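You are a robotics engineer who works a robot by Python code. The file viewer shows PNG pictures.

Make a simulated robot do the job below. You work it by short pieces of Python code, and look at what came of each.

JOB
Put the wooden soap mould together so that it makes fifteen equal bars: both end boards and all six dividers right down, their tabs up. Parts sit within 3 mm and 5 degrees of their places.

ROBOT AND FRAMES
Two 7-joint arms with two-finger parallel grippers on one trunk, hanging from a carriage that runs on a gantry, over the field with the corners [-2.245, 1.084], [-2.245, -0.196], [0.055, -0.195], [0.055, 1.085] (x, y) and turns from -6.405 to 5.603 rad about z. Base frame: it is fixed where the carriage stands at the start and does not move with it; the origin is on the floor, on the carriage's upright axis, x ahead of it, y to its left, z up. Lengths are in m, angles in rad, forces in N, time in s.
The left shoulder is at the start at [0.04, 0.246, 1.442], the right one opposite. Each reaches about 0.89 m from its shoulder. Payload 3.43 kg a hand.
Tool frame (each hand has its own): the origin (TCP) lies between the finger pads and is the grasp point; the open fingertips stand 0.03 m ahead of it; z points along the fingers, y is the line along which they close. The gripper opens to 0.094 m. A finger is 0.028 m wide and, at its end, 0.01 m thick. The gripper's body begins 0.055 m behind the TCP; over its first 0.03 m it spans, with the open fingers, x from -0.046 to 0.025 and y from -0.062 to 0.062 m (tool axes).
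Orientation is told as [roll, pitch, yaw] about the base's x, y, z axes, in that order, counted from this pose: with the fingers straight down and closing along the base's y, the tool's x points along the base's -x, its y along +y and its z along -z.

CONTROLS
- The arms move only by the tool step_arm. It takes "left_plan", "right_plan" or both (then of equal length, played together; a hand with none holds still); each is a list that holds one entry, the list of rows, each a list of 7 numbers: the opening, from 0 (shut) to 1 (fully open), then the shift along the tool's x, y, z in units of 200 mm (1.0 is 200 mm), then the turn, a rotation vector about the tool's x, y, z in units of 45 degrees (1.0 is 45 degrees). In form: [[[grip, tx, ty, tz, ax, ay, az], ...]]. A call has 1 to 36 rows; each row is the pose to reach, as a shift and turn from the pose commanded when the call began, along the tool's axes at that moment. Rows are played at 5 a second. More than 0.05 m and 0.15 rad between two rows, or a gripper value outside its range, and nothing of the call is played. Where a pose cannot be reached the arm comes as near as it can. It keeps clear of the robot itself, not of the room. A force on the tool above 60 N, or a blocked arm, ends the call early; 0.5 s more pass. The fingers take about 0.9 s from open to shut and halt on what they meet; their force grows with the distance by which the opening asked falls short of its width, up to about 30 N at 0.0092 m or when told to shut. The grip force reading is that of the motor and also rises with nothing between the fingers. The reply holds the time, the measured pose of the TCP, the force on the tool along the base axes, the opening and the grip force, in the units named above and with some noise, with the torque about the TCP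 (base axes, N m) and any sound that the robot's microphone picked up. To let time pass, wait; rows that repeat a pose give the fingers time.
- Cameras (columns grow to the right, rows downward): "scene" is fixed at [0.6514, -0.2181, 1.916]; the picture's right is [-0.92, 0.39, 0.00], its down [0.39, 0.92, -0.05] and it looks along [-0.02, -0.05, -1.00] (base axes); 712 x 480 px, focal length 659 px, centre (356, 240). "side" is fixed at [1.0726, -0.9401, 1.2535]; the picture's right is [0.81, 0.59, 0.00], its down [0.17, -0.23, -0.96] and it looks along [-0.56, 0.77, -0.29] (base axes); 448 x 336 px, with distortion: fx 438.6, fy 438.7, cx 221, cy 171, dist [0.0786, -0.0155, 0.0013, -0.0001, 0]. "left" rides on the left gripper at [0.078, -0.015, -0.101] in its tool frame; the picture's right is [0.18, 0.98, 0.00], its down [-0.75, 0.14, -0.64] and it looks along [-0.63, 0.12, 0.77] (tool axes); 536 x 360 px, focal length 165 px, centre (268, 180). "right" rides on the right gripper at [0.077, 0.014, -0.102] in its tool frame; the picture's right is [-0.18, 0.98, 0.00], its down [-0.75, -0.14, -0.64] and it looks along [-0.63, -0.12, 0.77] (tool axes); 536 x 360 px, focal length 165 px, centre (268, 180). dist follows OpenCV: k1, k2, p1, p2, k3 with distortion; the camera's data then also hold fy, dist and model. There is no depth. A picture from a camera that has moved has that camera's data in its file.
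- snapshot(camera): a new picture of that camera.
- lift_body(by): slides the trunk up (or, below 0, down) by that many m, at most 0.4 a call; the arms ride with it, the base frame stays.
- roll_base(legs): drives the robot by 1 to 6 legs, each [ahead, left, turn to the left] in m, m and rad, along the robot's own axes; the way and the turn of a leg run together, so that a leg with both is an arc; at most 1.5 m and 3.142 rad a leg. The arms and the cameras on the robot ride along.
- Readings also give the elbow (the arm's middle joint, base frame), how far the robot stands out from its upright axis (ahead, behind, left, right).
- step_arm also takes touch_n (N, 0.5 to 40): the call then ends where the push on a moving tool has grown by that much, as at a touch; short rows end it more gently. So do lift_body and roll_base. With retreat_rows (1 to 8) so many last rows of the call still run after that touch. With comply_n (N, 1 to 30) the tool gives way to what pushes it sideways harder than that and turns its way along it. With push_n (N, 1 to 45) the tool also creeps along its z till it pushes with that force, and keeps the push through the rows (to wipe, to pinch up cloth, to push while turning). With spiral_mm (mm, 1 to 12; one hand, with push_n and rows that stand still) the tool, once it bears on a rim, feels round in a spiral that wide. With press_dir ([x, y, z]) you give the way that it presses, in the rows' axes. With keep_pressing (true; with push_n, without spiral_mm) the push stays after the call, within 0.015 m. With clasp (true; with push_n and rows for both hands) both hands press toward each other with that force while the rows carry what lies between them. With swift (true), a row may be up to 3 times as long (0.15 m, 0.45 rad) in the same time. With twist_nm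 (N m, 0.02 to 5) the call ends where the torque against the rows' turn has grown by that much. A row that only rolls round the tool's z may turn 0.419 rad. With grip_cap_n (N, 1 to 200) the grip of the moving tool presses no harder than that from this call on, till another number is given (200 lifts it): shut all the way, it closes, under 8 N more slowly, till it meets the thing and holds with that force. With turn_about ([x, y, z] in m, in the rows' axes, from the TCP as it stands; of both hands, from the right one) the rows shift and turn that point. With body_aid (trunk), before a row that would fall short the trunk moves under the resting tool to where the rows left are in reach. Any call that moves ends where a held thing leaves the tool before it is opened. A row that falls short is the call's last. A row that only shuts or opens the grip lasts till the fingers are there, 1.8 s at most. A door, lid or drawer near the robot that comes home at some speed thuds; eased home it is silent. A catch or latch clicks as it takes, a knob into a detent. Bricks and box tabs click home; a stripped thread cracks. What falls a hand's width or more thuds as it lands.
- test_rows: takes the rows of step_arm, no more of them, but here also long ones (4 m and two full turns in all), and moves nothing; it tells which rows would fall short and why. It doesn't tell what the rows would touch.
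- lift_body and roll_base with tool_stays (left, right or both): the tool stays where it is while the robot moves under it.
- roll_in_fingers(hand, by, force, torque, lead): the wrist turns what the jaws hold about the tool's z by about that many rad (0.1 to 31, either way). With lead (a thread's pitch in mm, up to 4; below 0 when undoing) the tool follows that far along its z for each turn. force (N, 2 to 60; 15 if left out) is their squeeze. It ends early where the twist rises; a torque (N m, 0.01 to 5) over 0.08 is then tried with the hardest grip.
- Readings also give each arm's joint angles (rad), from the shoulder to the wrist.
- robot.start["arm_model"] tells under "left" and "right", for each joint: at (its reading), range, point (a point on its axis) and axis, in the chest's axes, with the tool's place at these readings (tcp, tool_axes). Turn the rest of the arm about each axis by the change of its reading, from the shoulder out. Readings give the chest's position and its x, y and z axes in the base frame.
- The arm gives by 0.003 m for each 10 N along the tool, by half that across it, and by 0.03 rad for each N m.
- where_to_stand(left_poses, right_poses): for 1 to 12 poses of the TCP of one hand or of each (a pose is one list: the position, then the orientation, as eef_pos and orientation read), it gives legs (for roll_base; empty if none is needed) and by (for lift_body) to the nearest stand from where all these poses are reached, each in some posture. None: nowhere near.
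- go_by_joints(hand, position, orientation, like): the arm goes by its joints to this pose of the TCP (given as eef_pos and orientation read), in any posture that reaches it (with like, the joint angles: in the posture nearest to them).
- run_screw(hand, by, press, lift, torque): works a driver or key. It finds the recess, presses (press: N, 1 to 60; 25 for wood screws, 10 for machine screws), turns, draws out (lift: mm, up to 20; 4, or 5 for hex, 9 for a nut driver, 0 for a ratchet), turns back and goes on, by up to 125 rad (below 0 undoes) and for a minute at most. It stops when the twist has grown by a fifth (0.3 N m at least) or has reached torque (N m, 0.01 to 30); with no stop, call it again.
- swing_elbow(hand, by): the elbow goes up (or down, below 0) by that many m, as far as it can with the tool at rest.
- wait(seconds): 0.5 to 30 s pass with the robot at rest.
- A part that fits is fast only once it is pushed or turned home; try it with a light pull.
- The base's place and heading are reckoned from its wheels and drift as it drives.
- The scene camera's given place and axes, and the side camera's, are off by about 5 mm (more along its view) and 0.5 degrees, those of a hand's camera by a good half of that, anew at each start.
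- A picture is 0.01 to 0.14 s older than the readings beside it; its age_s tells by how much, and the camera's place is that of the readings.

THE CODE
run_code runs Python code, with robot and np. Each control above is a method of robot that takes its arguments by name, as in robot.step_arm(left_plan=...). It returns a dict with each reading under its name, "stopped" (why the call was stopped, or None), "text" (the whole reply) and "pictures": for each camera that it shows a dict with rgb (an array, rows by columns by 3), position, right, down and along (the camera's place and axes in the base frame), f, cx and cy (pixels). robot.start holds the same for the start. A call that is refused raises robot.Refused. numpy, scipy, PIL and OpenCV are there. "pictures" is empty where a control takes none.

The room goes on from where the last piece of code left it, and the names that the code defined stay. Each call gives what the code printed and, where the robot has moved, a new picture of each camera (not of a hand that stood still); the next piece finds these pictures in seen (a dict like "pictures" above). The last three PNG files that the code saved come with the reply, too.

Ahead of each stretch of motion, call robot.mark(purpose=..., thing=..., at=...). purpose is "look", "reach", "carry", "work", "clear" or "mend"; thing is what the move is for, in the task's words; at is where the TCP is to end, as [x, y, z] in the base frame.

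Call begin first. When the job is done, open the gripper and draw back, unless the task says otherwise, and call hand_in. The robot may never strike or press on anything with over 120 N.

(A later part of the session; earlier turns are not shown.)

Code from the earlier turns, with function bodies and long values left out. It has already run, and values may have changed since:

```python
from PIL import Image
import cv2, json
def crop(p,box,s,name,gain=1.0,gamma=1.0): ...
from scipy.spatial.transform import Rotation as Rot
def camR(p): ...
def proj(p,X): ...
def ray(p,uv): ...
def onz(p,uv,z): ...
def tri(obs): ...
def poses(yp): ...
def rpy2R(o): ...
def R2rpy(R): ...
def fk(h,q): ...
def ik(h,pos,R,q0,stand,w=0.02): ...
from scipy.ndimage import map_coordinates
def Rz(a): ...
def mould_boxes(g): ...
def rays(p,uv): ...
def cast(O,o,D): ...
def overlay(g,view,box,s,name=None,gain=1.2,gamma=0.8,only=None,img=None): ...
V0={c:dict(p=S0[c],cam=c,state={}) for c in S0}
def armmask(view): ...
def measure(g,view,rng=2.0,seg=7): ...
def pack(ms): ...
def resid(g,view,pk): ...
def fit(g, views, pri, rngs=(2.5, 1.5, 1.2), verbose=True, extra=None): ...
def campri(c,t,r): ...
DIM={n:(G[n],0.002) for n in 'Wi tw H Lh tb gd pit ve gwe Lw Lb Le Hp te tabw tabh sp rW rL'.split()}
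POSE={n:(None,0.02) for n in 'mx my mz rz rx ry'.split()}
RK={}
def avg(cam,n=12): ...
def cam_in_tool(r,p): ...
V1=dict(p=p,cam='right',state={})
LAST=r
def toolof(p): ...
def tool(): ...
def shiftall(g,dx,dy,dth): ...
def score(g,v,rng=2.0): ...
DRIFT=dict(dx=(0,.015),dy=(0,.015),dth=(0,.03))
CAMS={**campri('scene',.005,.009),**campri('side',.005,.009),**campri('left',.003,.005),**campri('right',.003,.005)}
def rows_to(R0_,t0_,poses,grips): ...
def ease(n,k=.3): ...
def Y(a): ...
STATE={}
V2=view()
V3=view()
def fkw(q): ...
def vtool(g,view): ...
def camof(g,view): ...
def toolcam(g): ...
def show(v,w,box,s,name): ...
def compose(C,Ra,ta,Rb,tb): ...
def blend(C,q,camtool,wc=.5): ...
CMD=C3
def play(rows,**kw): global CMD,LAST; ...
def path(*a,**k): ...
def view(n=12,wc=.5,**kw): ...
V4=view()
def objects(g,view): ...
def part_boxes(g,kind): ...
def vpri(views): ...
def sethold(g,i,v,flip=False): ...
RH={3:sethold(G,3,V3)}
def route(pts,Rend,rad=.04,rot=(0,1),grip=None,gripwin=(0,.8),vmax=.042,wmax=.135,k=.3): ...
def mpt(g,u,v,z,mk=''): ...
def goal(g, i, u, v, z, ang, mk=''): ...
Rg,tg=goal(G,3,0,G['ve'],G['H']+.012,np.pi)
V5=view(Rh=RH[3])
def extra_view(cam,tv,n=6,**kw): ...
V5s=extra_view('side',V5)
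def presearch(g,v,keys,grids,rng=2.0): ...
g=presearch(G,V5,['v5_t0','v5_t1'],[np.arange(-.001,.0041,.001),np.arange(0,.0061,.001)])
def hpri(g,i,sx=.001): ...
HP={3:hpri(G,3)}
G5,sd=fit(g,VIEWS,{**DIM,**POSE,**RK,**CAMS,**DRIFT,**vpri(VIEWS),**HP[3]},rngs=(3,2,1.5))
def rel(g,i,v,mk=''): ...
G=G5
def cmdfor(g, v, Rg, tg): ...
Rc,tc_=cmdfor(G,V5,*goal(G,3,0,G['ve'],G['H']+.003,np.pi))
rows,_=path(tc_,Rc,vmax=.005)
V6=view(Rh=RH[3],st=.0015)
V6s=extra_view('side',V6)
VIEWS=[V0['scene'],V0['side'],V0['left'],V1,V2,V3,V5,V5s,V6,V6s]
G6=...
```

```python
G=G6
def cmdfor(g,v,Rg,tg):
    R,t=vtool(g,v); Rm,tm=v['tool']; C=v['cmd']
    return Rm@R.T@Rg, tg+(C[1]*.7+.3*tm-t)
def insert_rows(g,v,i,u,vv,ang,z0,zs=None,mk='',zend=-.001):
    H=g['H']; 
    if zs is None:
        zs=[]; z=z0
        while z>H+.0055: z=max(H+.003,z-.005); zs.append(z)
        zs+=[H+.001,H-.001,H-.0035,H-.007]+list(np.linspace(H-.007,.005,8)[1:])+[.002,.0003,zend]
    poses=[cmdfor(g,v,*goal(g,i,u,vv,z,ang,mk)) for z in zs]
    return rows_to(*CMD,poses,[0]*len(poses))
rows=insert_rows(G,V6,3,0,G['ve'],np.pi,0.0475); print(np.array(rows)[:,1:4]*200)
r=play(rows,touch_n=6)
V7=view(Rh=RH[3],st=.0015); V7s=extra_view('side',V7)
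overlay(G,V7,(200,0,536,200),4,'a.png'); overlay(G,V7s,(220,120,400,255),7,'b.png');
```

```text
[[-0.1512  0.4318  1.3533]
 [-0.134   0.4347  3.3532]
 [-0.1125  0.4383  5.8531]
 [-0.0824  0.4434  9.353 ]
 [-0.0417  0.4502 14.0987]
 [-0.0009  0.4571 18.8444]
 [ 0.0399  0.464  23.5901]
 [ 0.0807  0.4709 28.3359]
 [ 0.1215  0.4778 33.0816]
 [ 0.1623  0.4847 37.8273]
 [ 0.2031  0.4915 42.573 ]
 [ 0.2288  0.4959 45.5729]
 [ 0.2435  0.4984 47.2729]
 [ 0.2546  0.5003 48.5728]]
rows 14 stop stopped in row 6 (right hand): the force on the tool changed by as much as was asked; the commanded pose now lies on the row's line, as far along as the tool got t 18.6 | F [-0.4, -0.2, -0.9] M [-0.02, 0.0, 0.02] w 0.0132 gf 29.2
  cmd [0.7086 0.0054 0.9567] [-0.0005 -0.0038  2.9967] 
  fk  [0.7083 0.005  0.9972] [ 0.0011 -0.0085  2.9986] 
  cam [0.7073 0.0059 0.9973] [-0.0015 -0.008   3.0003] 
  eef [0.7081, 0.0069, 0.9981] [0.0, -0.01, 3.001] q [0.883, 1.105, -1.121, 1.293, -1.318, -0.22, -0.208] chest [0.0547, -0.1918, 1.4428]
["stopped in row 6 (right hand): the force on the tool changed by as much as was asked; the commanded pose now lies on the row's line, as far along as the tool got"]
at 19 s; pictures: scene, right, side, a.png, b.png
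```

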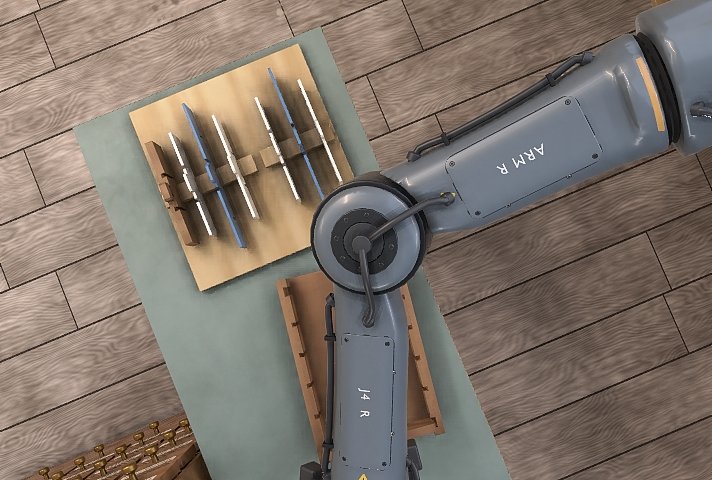

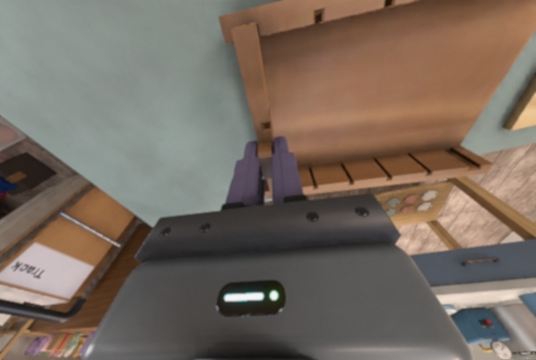

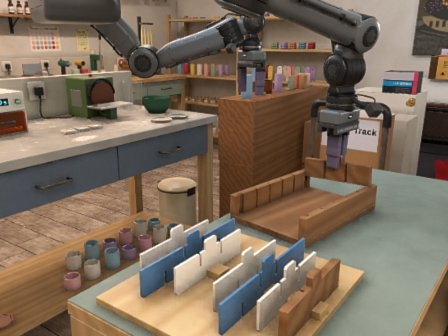

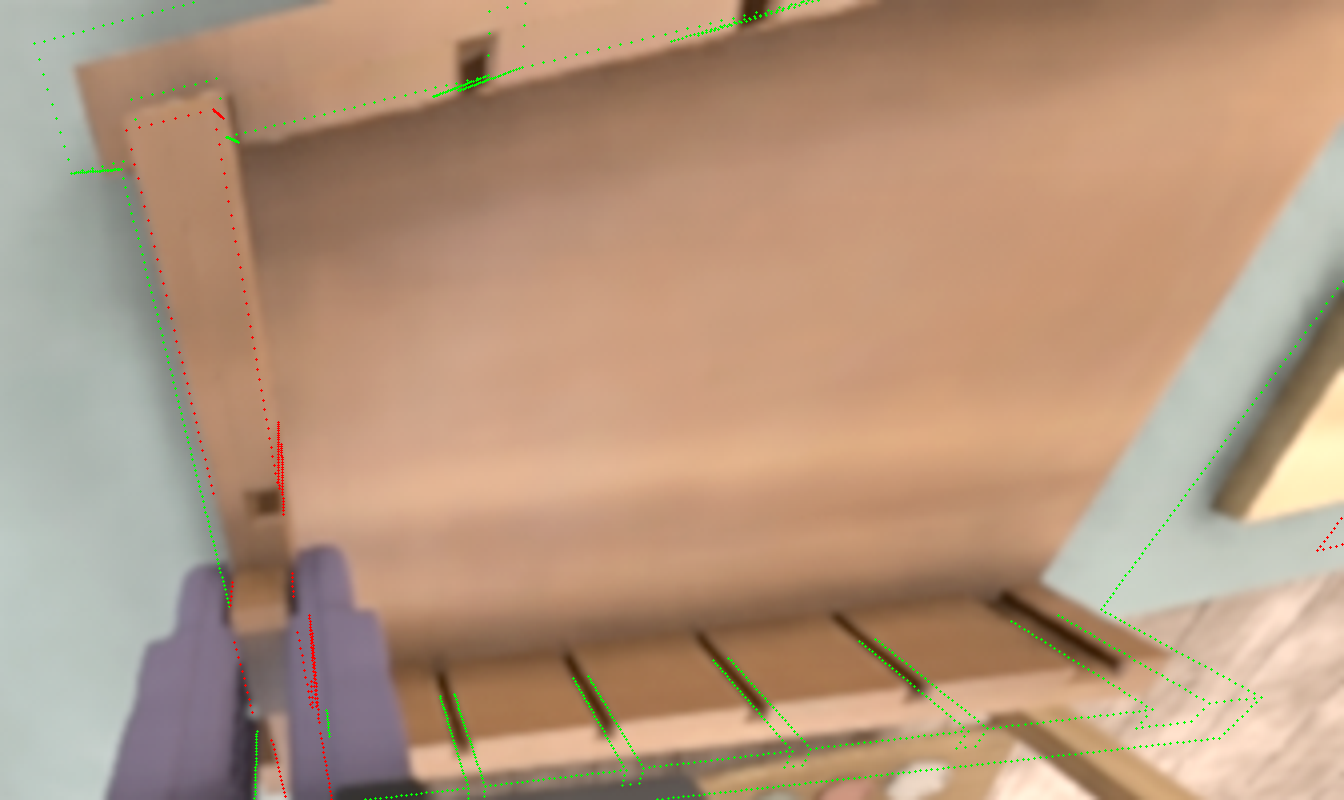

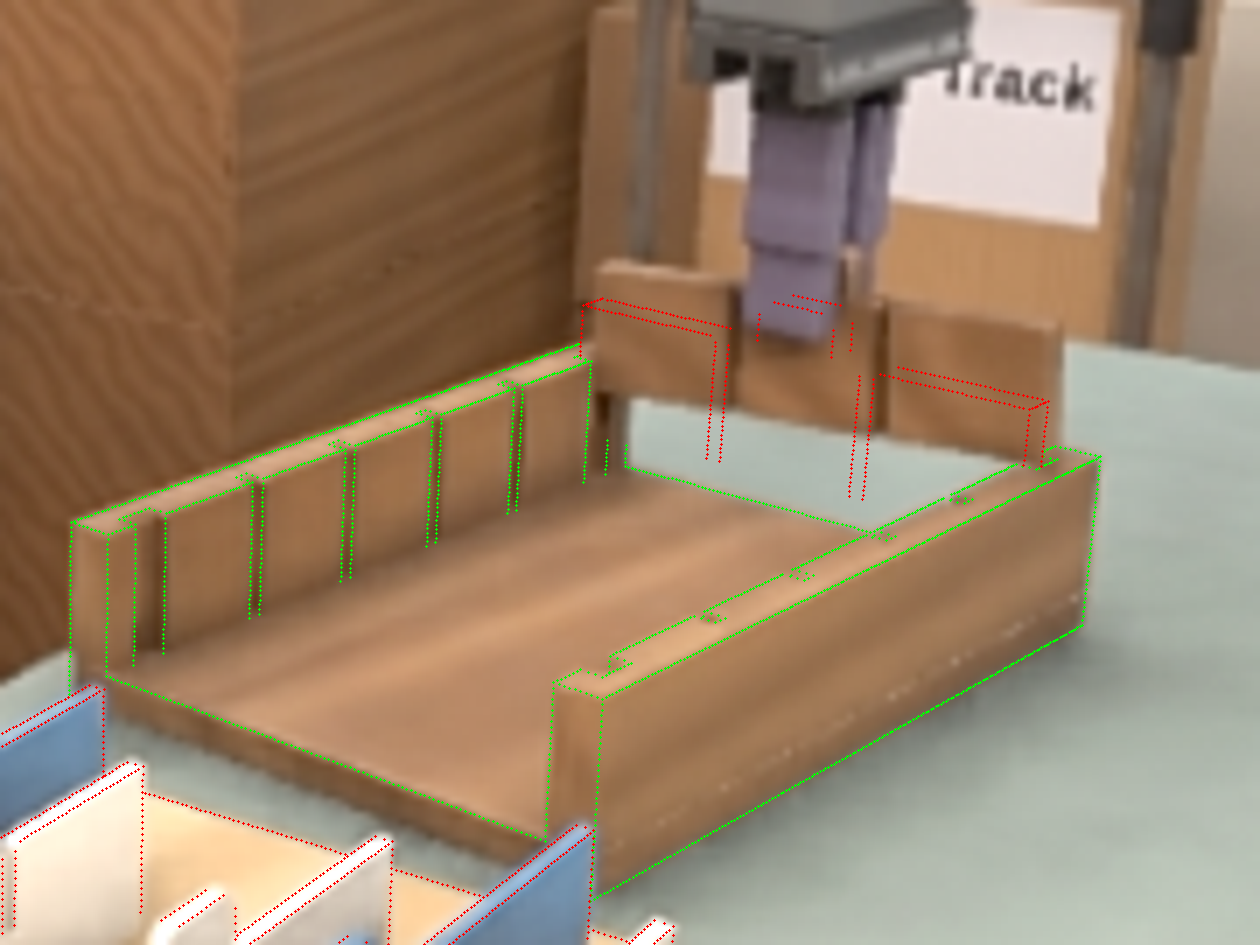

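```python
def fixcmd(C0,rows,zfk_off=0.0):
    # after a touch stop: the command lies on the rows' line, where the tool is
    global CMD
    tf=fkw(LAST['right_joint angles'])[1]; w=np.array([[0]*7]+rows); P_=C0[1]+w[:,1:4]*.2@C0[0].T
    s=np.linspace(0,len(w)-1,2000); Pi=np.stack([np.interp(s,np.arange(len(w)),P_[:,k]) for k in range(3)],1)
    j=np.argmin(np.linalg.norm((Pi-tf-[0,0,zfk_off])*[.3,.3,1],axis=1)); rv=np.array([np.interp(s[j],np.arange(len(w)),w[:,4+k]) for k in range(3)])
    CMD=(C0[0]@Rot.from_rotvec(rv*np.pi/4).as_matrix(),Pi[j]); print('cmd now',CMD[1],R2rpy(CMD[0]))
fixcmd(V6['cmd'],rows,0.0004)
V7['cmd']=CMD; V7['tool']=blend(CMD,V7['q'],V7['camtool'])
g=dict(G)
for k in range(3): g[f'v7_t{k}']=G[f'v6_t{k}']
g['hry3']=0.004
def rotheld(g,i,d,piv=.006):
    g=dict(g); g[f'hry{i}']+=d; g[f'hx{i}']+=np.sin(d)*(g[f'hz{i}']-piv); return g
b=max(((score(rotheld(g,3,d),V7)+score(rotheld(g,3,d),V7s),d) for d in np.arange(-.1,.1,.01))); print(b); g=rotheld(g,3,b[1])
pri={**vpri([V7]),'hx3':(None,.003),'hy3':(0,.001),'hz3':(None,.003),'hrx3':(0,.02),'hry3':(None,.03),'hrz3':(0,.02)}
G7,sd=fit(g,[V7,V7s],pri,rngs=(3,2,1.5)); print(rel(G7,3,V7))
overlay(G7,V7,(200,0,400,200),6,'a.png'); overlay(G7,V7s,(290,140,390,215),12,'b.png'); crop(V7['p'],(215,0,335,60),11,'c.png',1.3,1.0)
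```

```text
cmd now [0.7086 0.0054 0.9976] [-0.0005 -0.0038  2.9967]
(np.float64(367.6585240555113), np.float64(0.0799999999999999))
[('right', 160, 0.63), ('side', 248, 0.37)]
v7_t0=1.0±0.1  v7_t1=0.1±0.1  v7_t2=0.7±0.2  v7_r0=0.2±0.8  v7_r1=-0.2±1.0  v7_r2=1.1±0.4  hx3=6.0±0.3  hy3=0.3±0.5  hz3=64.3±0.6  hrx3=7.1±12.8  hry3=81.4±6.9  hrz3=2.0±8.0
(array([0.0049, 0.1183, 0.0397]), array([-0.0075,  0.0733, -3.1402]))
at 19 s; pictures: a.png, b.png, c.png
```

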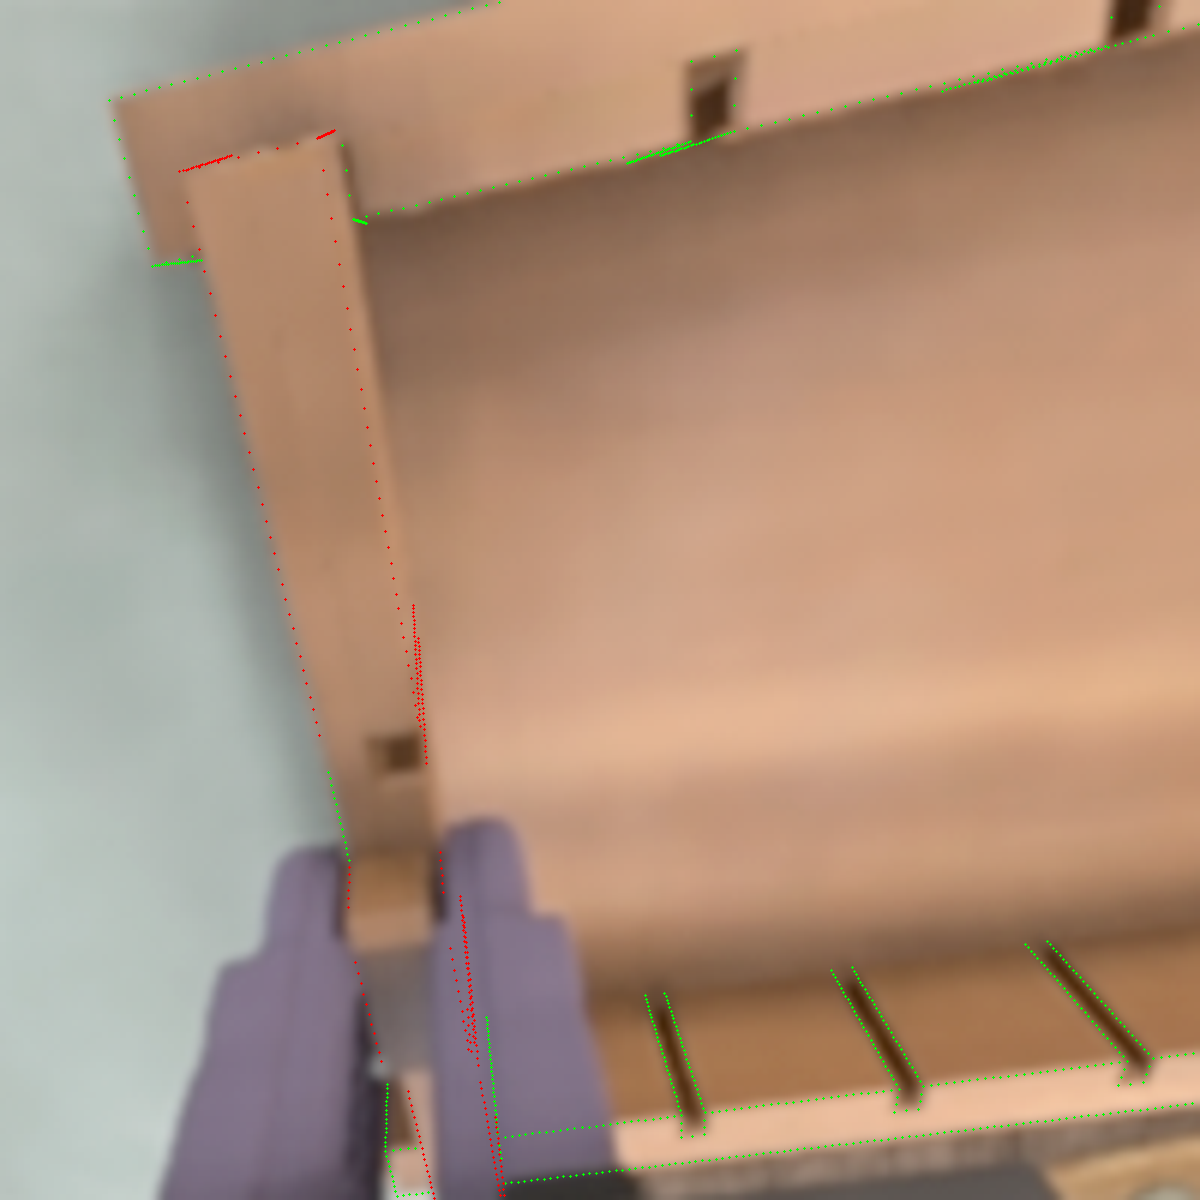

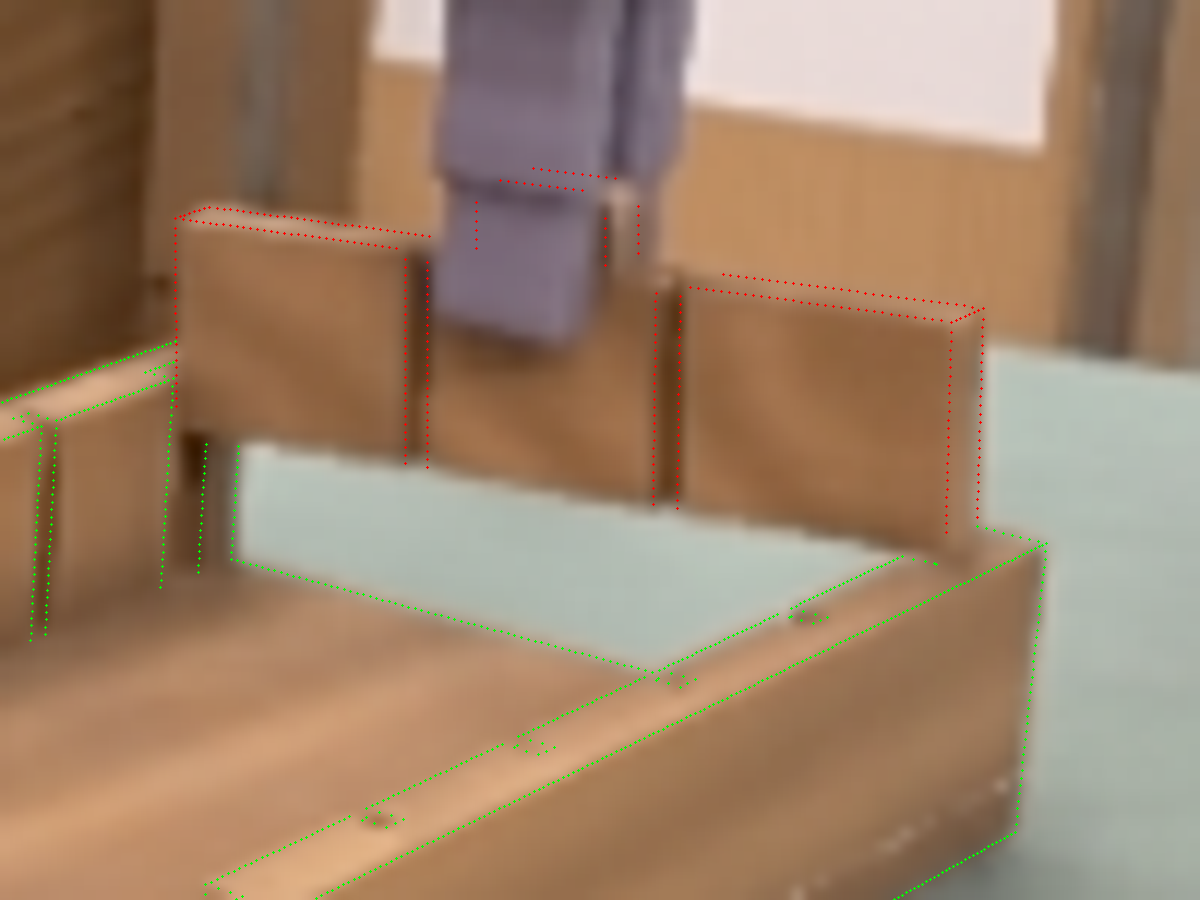

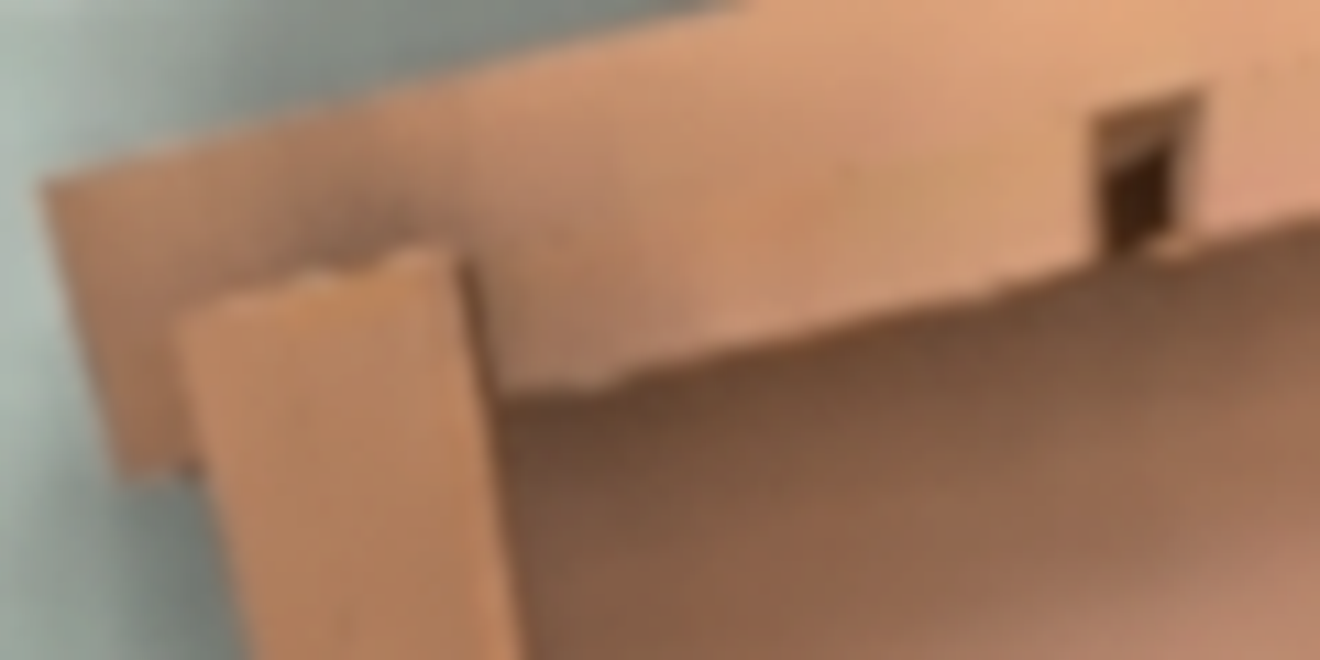

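```python
def rectify(g,v,z,ur,vr,res=.0001,mk='',gain=1.3,dec=True):
    p=camof(g,v); us=np.arange(ur[1],ur[0],-res); vs=np.arange(vr[1],vr[0],-res)
    UU,VV=np.meshgrid(us,vs,indexing='ij'); X=np.stack([UU,VV,np.full_like(UU,z)],-1).reshape(-1,3)@Rz(g['ma'+mk]).T+mpt(g,0,0,0,mk)
    uv=proj(p,X)-.5; a=v['p']['f32']
    if dec: a=a+1.2*(a-cv2.GaussianBlur(a,(0,0),1.1))
    im=np.stack([map_coordinates(a[...,c],[uv[:,1],uv[:,0]],order=3,mode='nearest') for c in range(3)],1).reshape(len(us),len(vs),3)
    return np.clip(im*gain,0,255).astype(np.uint8),us,vs
def ticks(im,us,vs,ul,vl):
    im=im.copy()
    for x in vl: j=np.argmin(abs(vs-x)); im[::12,j]=(0,255,0); im[1::12,j]=(0,255,0)
    for x in ul: j=np.argmin(abs(us-x)); im[j,::12]=(0,255,0); im[j,1::12]=(0,255,0)
    return im
ims=[]
for v,g in((V5,G6),(V6,G6),(V7,G7)):
    im,us,vs=rectify(g,v,g['H'],(.072,.097),(.058,.141),res=.00006); ims.append(ticks(im,us,vs,[.079,.085,.094],[.066,.072,.112,.126,.138]))
Image.fromarray(np.concatenate(ims,0)).save('a.png')
# silhouettes of the board in the tool frame
def edge_y(g,v,y0,z,xs,half=.003):
    tcam=toolcam(g); out=[]
    for x in xs:
        ys=np.arange(y0-half,y0+half,.00005); pr=0
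        for dx in np.linspace(-.003,.003,9):
            uv=proj(tcam,[[x+dx,y,z] for y in ys])-.5; pr=pr+np.stack([map_coordinates(v['p']['f32'][...,c],[uv[:,1],uv[:,0]],order=3) for c in range(3)],1)/9
        d=np.linalg.norm(np.gradient(pr,axis=0),axis=1); out.append((round(ys[d.argmax()]*1e3,2),round(d.max()*20)))
    return out
xs=[.075,.065,.055,.045,.035]
for v in(V4,V5,V6):
    print('top -y',edge_y(G6,v,-.006,.0186,xs)); print('top +y',edge_y(G6,v,.006,.0186,xs,.0015)); print('bot +y',edge_y(G6,v,.006,.0641,[.075,.06,.045,.03,.015],.002))
```

```text
top -y [(np.float64(-5.9), 10), (np.float64(-5.7), 29), (np.float64(-5.85), 34), (np.float64(-5.85), 53), (np.float64(-5.85), 43)]
top +y [(np.float64(7.45), 44), (np.float64(7.45), 47), (np.float64(7.45), 47), (np.float64(6.55), 55), (np.float64(6.7), 63)]
bot +y [(np.float64(5.6), 37), (np.float64(5.65), 39), (np.float64(5.6), 36), (np.float64(4.0), 39), (np.float64(6.0), 27)]
top -y [(np.float64(-5.95), 25), (np.float64(-5.75), 22), (np.float64(-5.8), 26), (np.float64(-5.8), 26), (np.float64(-5.65), 36)]
top +y [(np.float64(7.45), 41), (np.float64(7.45), 21), (np.float64(6.3), 17), (np.float64(7.45), 12), (np.float64(7.45), 42)]
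bot +y [(np.float64(5.7), 44), (np.float64(5.6), 20), (np.float64(4.0), 9), (np.float64(5.3), 12), (np.float64(5.0), 41)]
top -y [(np.float64(-5.85), 29), (np.float64(-5.85), 28), (np.float64(-5.7), 21), (np.float64(-5.65), 20), (np.float64(-5.7), 25)]
top +y [(np.float64(7.45), 37), (np.float64(7.45), 26), (np.float64(6.3), 12), (np.float64(6.15), 4), (np.float64(7.45), 34)]
bot +y [(np.float64(5.7), 38), (np.float64(5.6), 24), (np.float64(4.0), 6), (np.float64(4.0), 4), (np.float64(4.85), 33)]
at 19 s; pictures: a.png
```

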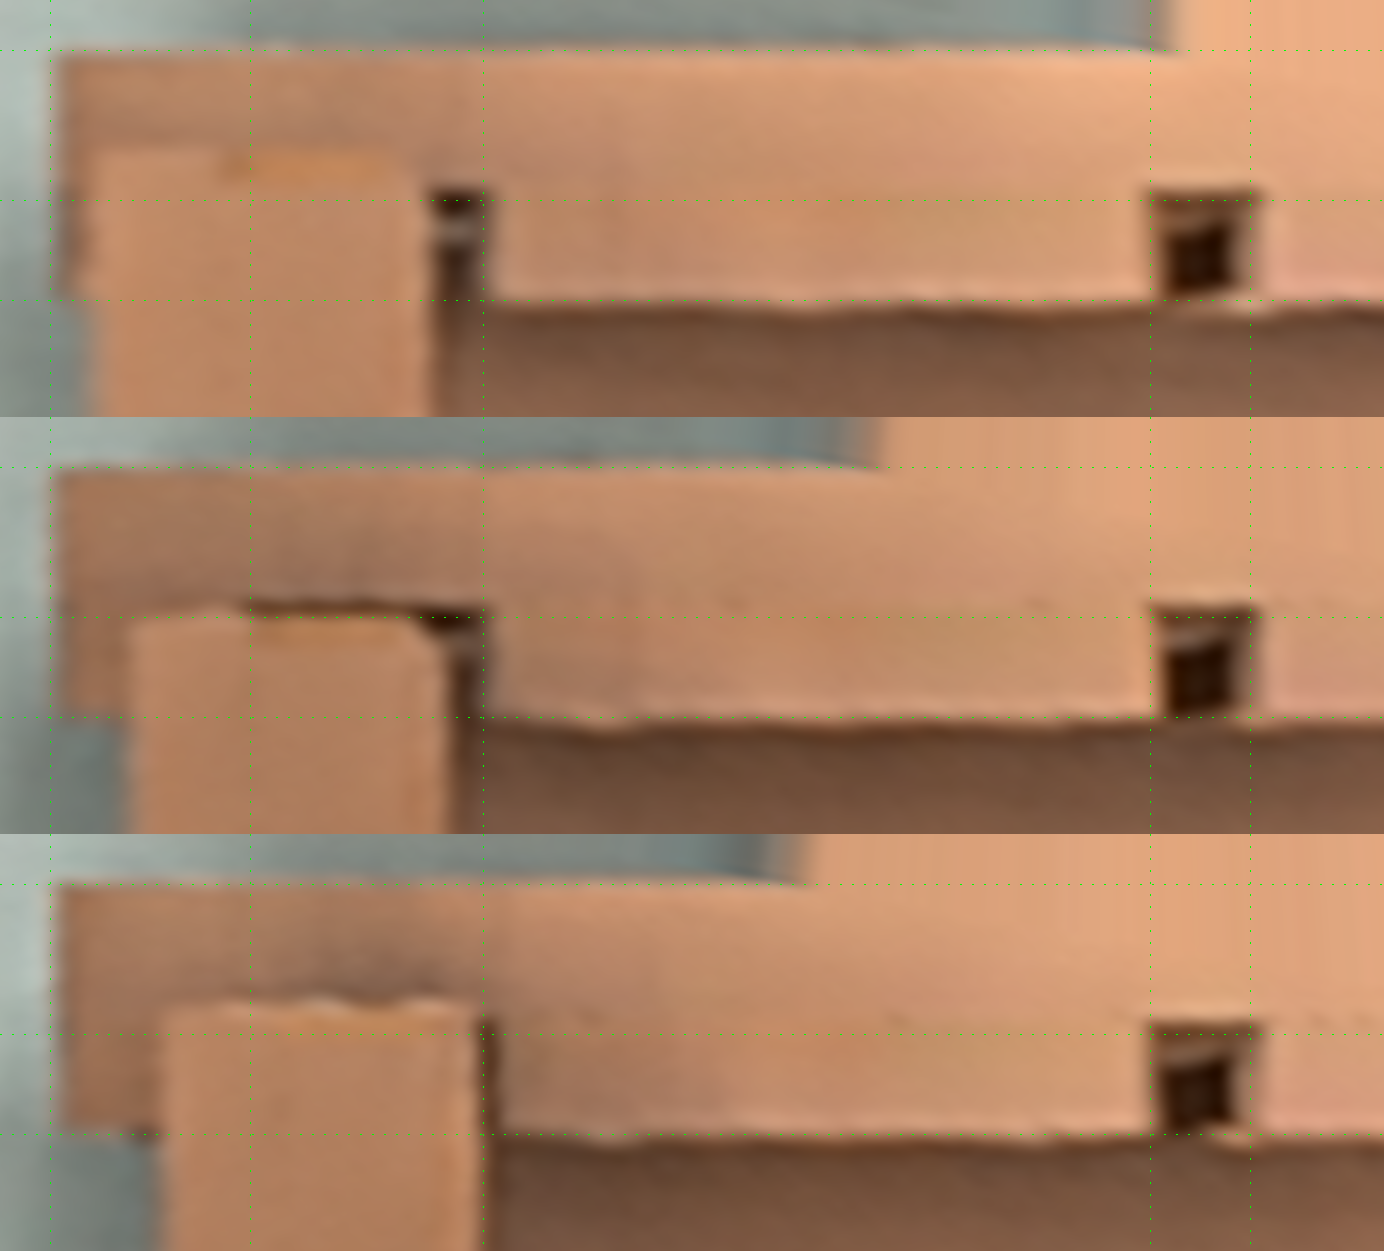

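```python
def mould_boxes(g):
    B=[];Wi,Wo,H,L=g['Wi'],g['Wi']+g['tw'],g['H'],g['Lh']; ch=g.get('ch',.001); hc=H-.002
    B.append(((-Wo,-L,-g['tb']),(Wo,L,0)))
    gs=[(-g['ve'],g['gwe'])]+[(k*g['pit'],g['gw']) for k in(-1.5,-.5,.5,1.5)]+[(g['ve'],g['gwe'])]
    cuts=[-L]+[c+s*w/2 for c,w in gs for s in(-1,1)]+[L]; top=[-L]+[c+s*(w/2+ch) for c,w in gs for s in(-1,1)]+[L]
    for s in(-1,1):
        a,b=sorted((s*(Wi+g['gd']),s*Wo)); B.append(((a,-L,0),(b,L,H)))
        a,b=sorted((s*Wi,s*(Wi+g['gd'])))
        for k in range(7): B+=[((a,cuts[2*k],0),(b,cuts[2*k+1],hc))]
    E=[]
    for s in(-1,1):
        a,b=sorted((s*Wi,s*(Wi+g['gd'])))
        for k in range(7): B+=[((a,top[2*k],hc),(b,top[2*k+1],H))]
        E+=[((s*Wo,-L,H),(s*Wo,L,H)),((s*Wo,-L,-g['tb']),(s*Wo,L,-g['tb'])),((-Wi,s*L,0),(Wi,s*L,0))]
        for t in(-1,1):
            E+=[((s*Wi,t*L,H),(s*Wo,t*L,H)),((s*Wo,t*L,-g['tb']),(s*Wo,t*L,H)),((s*Wi,t*L,0),(s*Wi,t*L,H))]
        for k in range(7): E.append(((s*Wi,top[2*k],H),(s*Wi,top[2*k+1],H)))
        for k in range(1,13): E.append(((s*Wi,cuts[k],0),(s*Wi,cuts[k],hc-.002)))
        for k in range(6): E.append(((s*(Wi+g['gd']),top[2*k+1],H),(s*(Wi+g['gd']),top[2*k+2],H)))
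    return np.array(B,float),np.array(E,float)
_objects1=objects
def objects(g,view):
    O=_objects1(g,view)
    for i,s in view['state'].items():
        if s=='held' and not view.get('nobottom'):
            R,t,B,E=O[i]; L=B[:,1,0].max(); th=B[:,1,1].max()
            O[i]=(R,t,B,np.concatenate([E,[((sx*.032,sy*th,0),(sx*(L-.003),sy*th,0)) for sx in(-1,1) for sy in(-1,1)]]))
    return O
DIM['gw']=(.005,.0003);DIM['gwe']=(.013,.0005);DIM['gd']=(.0065,.0005);DIM['te']=(.012,.00005);DIM['td']=(.0042,.0002)
g=dict(G6,gw=.005,gwe=.013,ch=.001)
HP[3]['hrx3']=(0,.015)
G6b,sd=fit(g,VIEWS,{**DIM,**POSE,**RK,**CAMS,**DRIFT,**vpri(VIEWS),**HP[3]},rngs=(2,1.5),verbose=('W','tw','H','L','g','pit','ve','te','td','sp','m','h','v5','v6','right'))
print(rel(G6b,3,V6))
g=dict(G6b); g.update({k:G7[k] for k in pri})
G7,sd=fit(g,[V7,V7s],pri,rngs=(2,1.5)); print(rel(G7,3,V7))
for v,g in((V6,G6b),(V7,G7)):
    R,t=vtool(g,v); print('tool in mould',Rz(g['ma']).T@(t-mpt(g,0,0,0)),R2rpy(Rz(g['ma']).T@R))
def ends(g,i,v,mk=''):
    R,t,B,E=objects(g,v)[i]; L=B[:,1,0].max(); X=np.array([[-L,0,0],[L,0,0],[-L,0,g['Hp']],[L,0,g['Hp']]])@R.T+t
    return ((X-mpt(g,0,0,0,mk))@Rz(g['ma'+mk])*1e3).round(1)
print(ends(G6b,3,V6));print(ends(G7,3,V7))
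overlay(G7,V7,(200,0,320,130),9,'a.png');
```

```text
[('scene', 337, 0.3), ('side', 265, 0.34), ('left', 194, 0.32), ('right', 126, 0.46), ('right', 236, 0.4), ('right', 292, 0.74), ('right', 175, 0.34), ('side', 259, 0.33), ('right', 163, 0.4), ('side', 259, 0.33)]
Wi=78.9±0.1  tw=15.0±0.1  H=45.2±0.2  Lh=137.8±0.3  gd=6.6±0.2  pit=46.0±0.1  ve=118.9±0.4  gwe=13.0±0.4  Lw=83.0±0.2  Lb=116.6±0.3  Le=82.4±0.2  Hp=45.4±0.1  te=12.0±0.0  sp=26.8±0.2  gw=4.6±0.2  td=4.5±0.0  mx=692.8±0.7  my=-112.2±0.7  mz=893.6±0.8  ma=-145.4±2.0  right_t0=0.6±0.6  right_t1=0.8±0.7  right_t2=0.6±0.8  right_r0=1.5±1.0  right_r1=-2.8±1.4  right_r2=9.5±1.6  v5_t0=0.9±0.9  v5_t1=0.5±0.9  v5_t2=1.0±0.4  v5_r0=0.1±0.9  v5_r1=0.2±1.0  v5_r2=0.4±0.8  v6_t0=1.0±0.9  v6_t1=0.2±0.9  v6_t2=0.7±0.4  v6_r0=-0.6±0.9  v6_r1=0.1±1.0  v6_r2=-0.1±0.8  hx3=0.9±0.7  hy3=0.1±0.6  hz3=64.0±0.7  hrx3=14.5±3.4  hry3=4.5±2.9  hrz3=-1.0±3.4
(array([-0.0003,  0.1197,  0.0482]), array([-0.0151, -0.0037, -3.1367]))
[('right', 152, 0.6), ('side', 252, 0.38)]
v7_t0=0.9±0.1  v7_t1=0.3±0.1  v7_t2=0.8±0.2  v7_r0=0.2±0.9  v7_r1=-0.3±1.0  v7_r2=1.1±0.5  hx3=6.0±0.2  hy3=0.5±0.4  hz3=64.3±0.4  hrx3=8.9±4.3  hry3=82.7±5.5  hrz3=5.3±5.9
(array([0.0048, 0.1184, 0.0402]), array([-0.0096,  0.0746,  3.1403]))
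tool in mould [-0.0007  0.1198  0.1122] [-0.0006 -0.0083 -3.1376]
tool in mould [-0.0007  0.1188  0.1046] [-0.0005 -0.008  -3.1372]
[[ 82.1 120.1  47.9]
 [-82.7 119.3  48.5]
 [ 82.3 119.4  93.3]
 [-82.6 118.6  93.9]]
[[ 87.  118.3  46.3]
 [-77.4 118.5  34. ]
 [ 83.6 117.9  91.6]
 [-80.8 118.1  79.4]]
at 19 s; pictures: a.png
```

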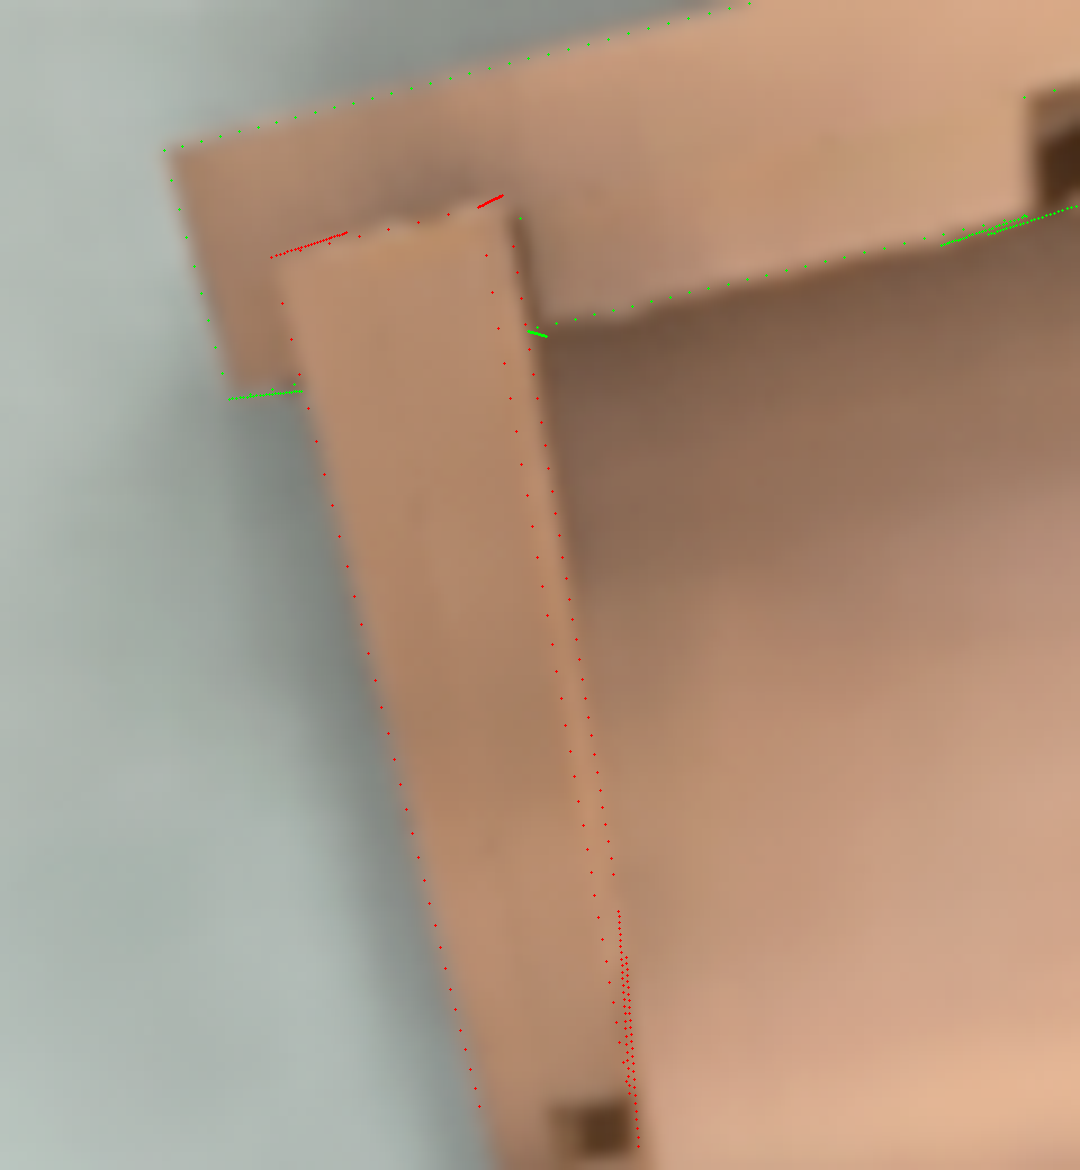

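```python
G=G7
def goal(g,i,u,v,z,ang,mk='',tilt=0.,roll=0.):
    Rp=Rz(g['ma'+mk]+ang)@Rot.from_euler('xy',[roll,tilt]).as_matrix()
    Rt=Rp@(Rot.from_rotvec([g[f'hrx{i}'],g[f'hry{i}'],g[f'hrz{i}']]).as_matrix()@RH[i]).T
    return Rt,mpt(g,u,v,z,mk)-Rt@np.array([g[f'hx{i}'],g[f'hy{i}'],g[f'hz{i}']])
def cmdfor(g,v,Rg,tg,keep=0.0):
    # keep=1: the present lag of the turn is taken to stay; 0: it is taken to vanish
    R,t=vtool(g,v); Rm,tm=v['tool']; C=v['cmd']
    lag=Rot.from_matrix(C[0]@Rm.T).as_rotvec()*keep
    return Rot.from_rotvec(lag).as_matrix()@Rm@R.T@Rg, tg+(C[1]*.5+.5*tm-t)
H=G['H']
poses=[cmdfor(G,V7,*goal(G,3,u,vv,z,np.pi,tilt=tl,roll=-.005),keep=.5) for u,vv,z,tl in[(.0045,.1186,.0415,.072),(.0025,.1189,.0426,.058),(.0008,.119,.0433,.046),(.0005,.119,.0428,.044)]]
rows=rows_to(*CMD,poses,[0]*4); print(np.array(rows)[:,1:]*[200,200,200,785,785,785])
robot.mark(purpose='mend',thing='end board',at=[float(x) for x in poses[-1][1]])
r=play(rows)
def localfit(g,i,v,others=(),prev=None,held=True,rngs=(2.5,1.5,1.2),st=.001,sr=.0015,hp=None):
    g=dict(g); pri={}
    for k in range(3):
        m=g.get(f'v{prev["id"]}_t{k}',0) if prev else 0; g[f'v{v["id"]}_t{k}']=m; pri[f'v{v["id"]}_t{k}']=(m,st); pri[f'v{v["id"]}_r{k}']=(0,sr)
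    if held: pri.update(hp or {f'hx{i}':(None,.0005),f'hy{i}':(None,.0004),f'hz{i}':(None,.0003),f'hrx{i}':(None,.006),f'hry{i}':(None,.005),f'hrz{i}':(None,.003)})
    g,sd=fit(g,[v]+list(others),pri,rngs=rngs)
    if i is not None: print(rel(g,i,v)); print(ends(g,i,v))
    return g
V8=view(Rh=RH[3]); V8s=extra_view('side',V8)
G8=localfit(G,3,V8,[V8s],V7)
overlay(G8,V8,(200,0,400,200),6,'a.png');
im,us,vs=rectify(G8,V8,H,(.072,.097),(.058,.141),res=.00006); Image.fromarray(ticks(im,us,vs,[.079,.085,.094],[.0665,.0715,.1125,.1255,.138])).save('b.png')
```

```text
[[ -0.2318  -0.3263  -1.2157  -4.6858  -4.8733  -2.299 ]
 [ -1.334   -0.6275  -2.3793  -4.627  -18.8661  -2.3238]
 [ -2.2628  -0.7283  -3.124   -4.5764 -30.8599  -2.3449]
 [ -2.4318  -0.7281  -2.6305  -4.568  -32.8589  -2.3484]]
rows 4 stop None t 19.9 | F [1.1, -0.4, -0.4] M [0.0, -0.03, 0.01] w 0.0132 gf 30.3
  cmd [0.7063 0.0065 1.0002] [ 0.0041 -0.0367  2.999 ] 
  fk  [0.7067 0.0057 1.0016] [ 0.0005 -0.0359  2.9989] 
  cam [0.7062 0.0054 1.0015] [ 0.0004 -0.0371  2.9989] 
  eef [0.7062, 0.0076, 1.0013] [0.0, -0.038, 3.0] q [0.89, 1.105, -1.114, 1.283, -1.335, -0.192, -0.216] chest [0.0549, -0.1918, 1.4429]
[('right', 156, 0.41), ('side', 257, 0.36)]
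v8_t0=1.1±0.1  v8_r0=0.8±0.7  v8_t1=-0.2±0.1  v8_r1=-0.5±1.1  v8_t2=1.4±0.2  v8_r2=2.1±0.5  hx3=6.2±0.2  hy3=0.3±0.2  hz3=64.5±0.2  hrx3=9.7±3.4  hry3=82.7±3.6  hrz3=4.5±2.5
(array([0.0014, 0.1187, 0.044 ]), array([-0.0102,  0.0466,  3.1415]))
[[ 83.8 118.7  47.9]
 [-80.9 118.7  40.2]
 [ 81.7 118.3  93.3]
 [-83.  118.3  85.6]]
at 20 s; pictures: scene, right, side, a.png, b.png
```

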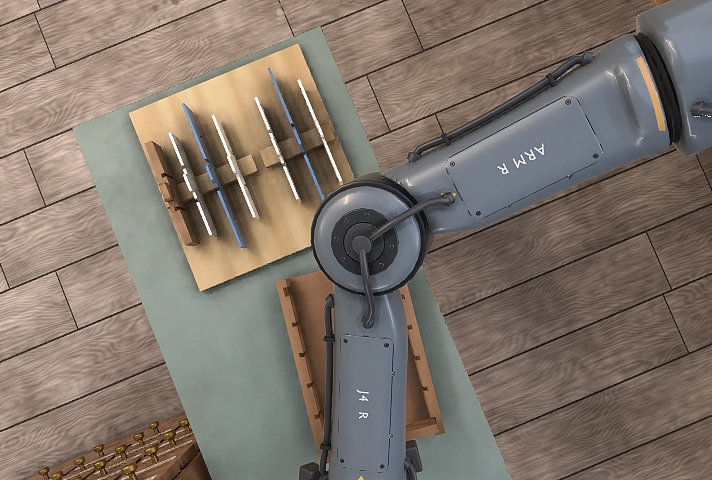

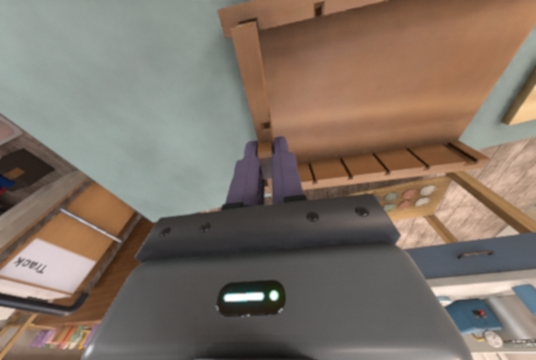

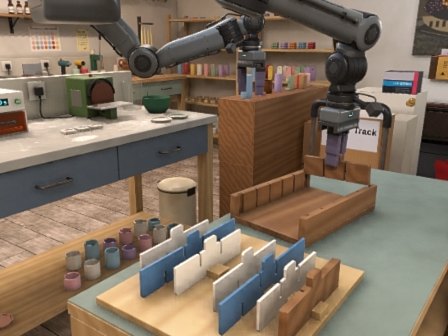

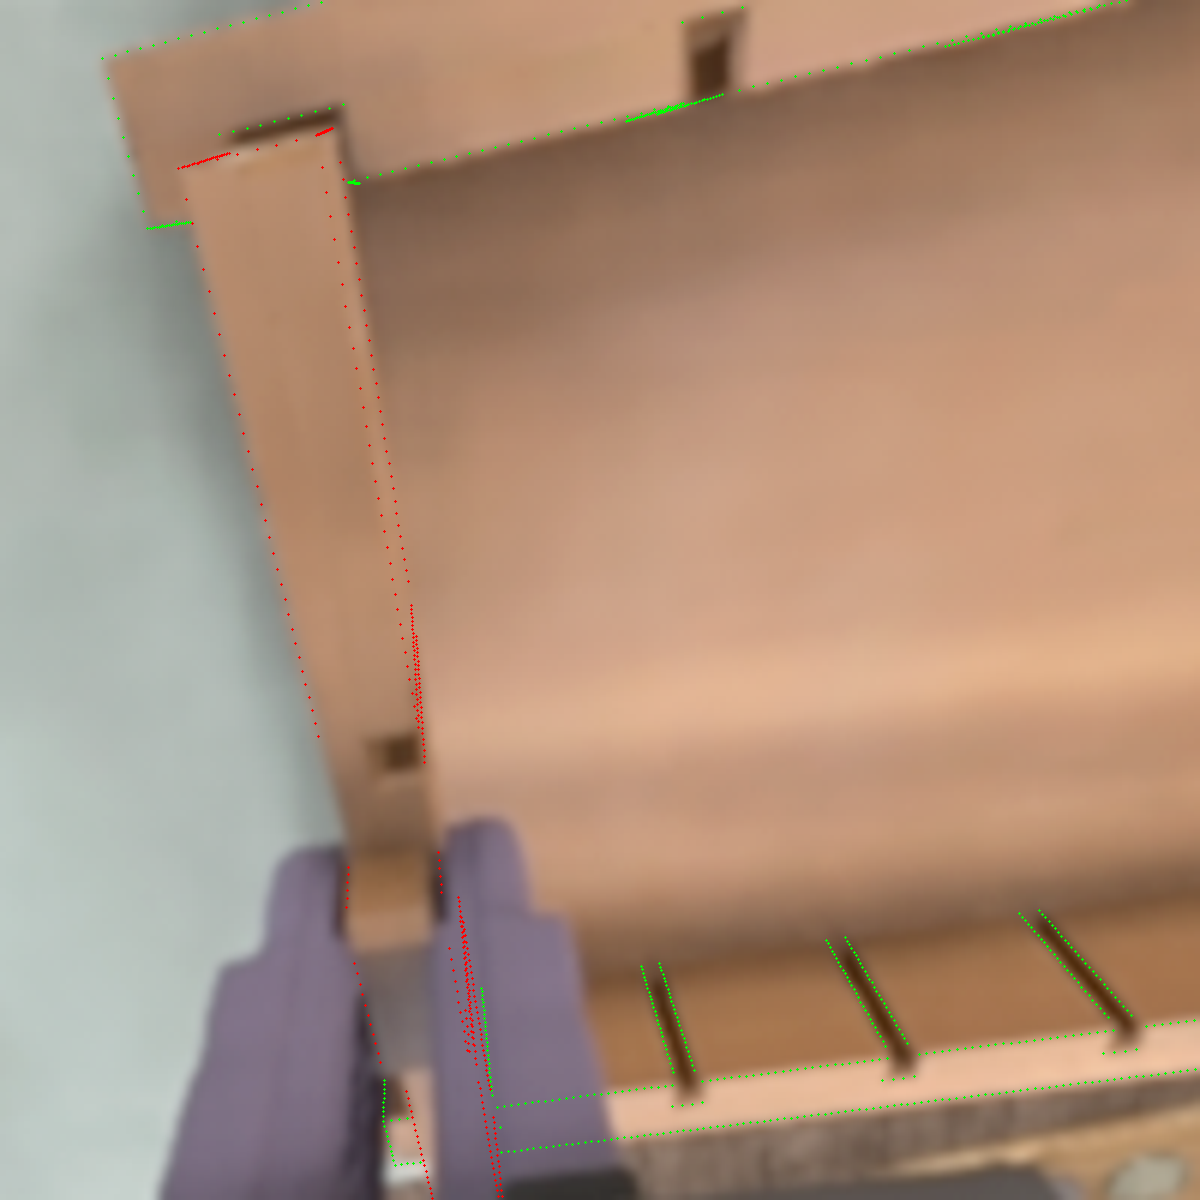

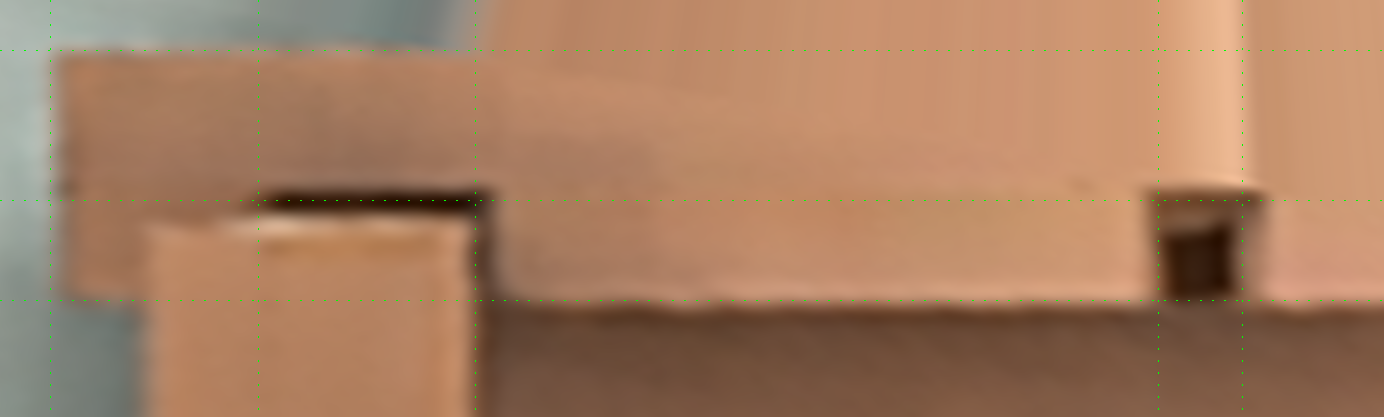

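```python
G=G8
seq=[(.0006,.0428,.046),(.0003,.0415,.046),(.0003,.0402,.046),(.0003,.0389,.045),(.0003,.0373,.043),(.0002,.035,.038),(0,.0315,.03),(0,.027,.02),(0,.022,.01),(0,.017,.003),(0,.012,0),(0,.0075,0),(0,.004,0),(0,.002,0),(0,.0005,0),(0,-.0008,0)]
poses=[cmdfor(G,V8,*goal(G,3,u,.1188,z,np.pi,tilt=tl,roll=-.008),keep=1) for u,z,tl in seq]
rows=rows_to(*CMD,poses,[0]*len(poses)); print(np.array(rows)[[0,1,-1],1:]*[200,200,200,785,785,785])
robot.mark(purpose='carry',thing='end board',at=[float(x) for x in poses[-1][1]])
C0=CMD; r=play(rows,touch_n=3.5)
if r['stopped']: fixcmd(C0,rows)
V9=view(Rh=RH[3]); V9s=extra_view('side',V9)
G9=localfit(G,3,V9,[V9s],V8)
overlay(G9,V9,(180,0,400,200),5,'a.png'); overlay(G9,V9s,(280,140,390,230),10,'b.png');
```

```text
[[ -0.6164  -0.0416   0.9146  -2.1457  -0.5695   0.0978]
 [ -0.8685  -0.0478   2.2248  -2.1457  -0.5695   0.0978]
 [  3.3543  -0.2108  44.2895  -1.9266 -46.5457   0.0579]]
rows 16 stop stopped in row 16 (right hand): the force on the tool changed by as much as was asked; the commanded pose now lies on the row's line, as far along as the tool got t 23.8 | F [-0.6, -0.4, 0.1] M [-0.01, 0.02, 0.03] w 0.0132 gf 29.8
  cmd [0.708  0.0063 0.9558] [ 0.006  -0.0833  2.9987] 
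  fk  [0.7081 0.0053 0.9578] [ 0.0064 -0.0787  2.9984] 
  cam [0.7065 0.0061 0.9574] [ 0.0061 -0.0782  2.9995] 
  eef [0.7083, 0.0066, 0.9575] [0.005, -0.078, 3.0] q [0.853, 1.031, -1.138, 1.127, -1.265, -0.15, -0.314] chest [0.0549, -0.1918, 1.4429]
["stopped in row 16 (right hand): the force on the tool changed by as much as was asked; the commanded pose now lies on the row's line, as far along as the tool got"]
cmd now [0.708  0.0063 0.9578] [ 0.006  -0.0833  2.9987]
[('right', 117, 0.5), ('side', 252, 0.37)]
v9_t0=1.2±0.0  v9_r0=1.0±1.1  v9_t1=0.4±0.1  v9_r1=-0.1±1.3  v9_t2=1.0±0.3  v9_r2=3.0±0.4  hx3=5.9±0.2  hy3=0.1±0.2  hz3=64.5±0.3  hrx3=13.3±3.6  hry3=83.6±3.9  hrz3=3.9±2.6
(array([-0.    ,  0.1191,  0.0004]), array([-0.0079,  0.0051, -3.1397]))
[[ 82.4 119.2   0.8]
 [-82.4 118.9  -0. ]
 [ 82.2 118.9  46.2]
 [-82.7 118.5  45.4]]
at 24 s; pictures: scene, right, side, a.png, b.png
```

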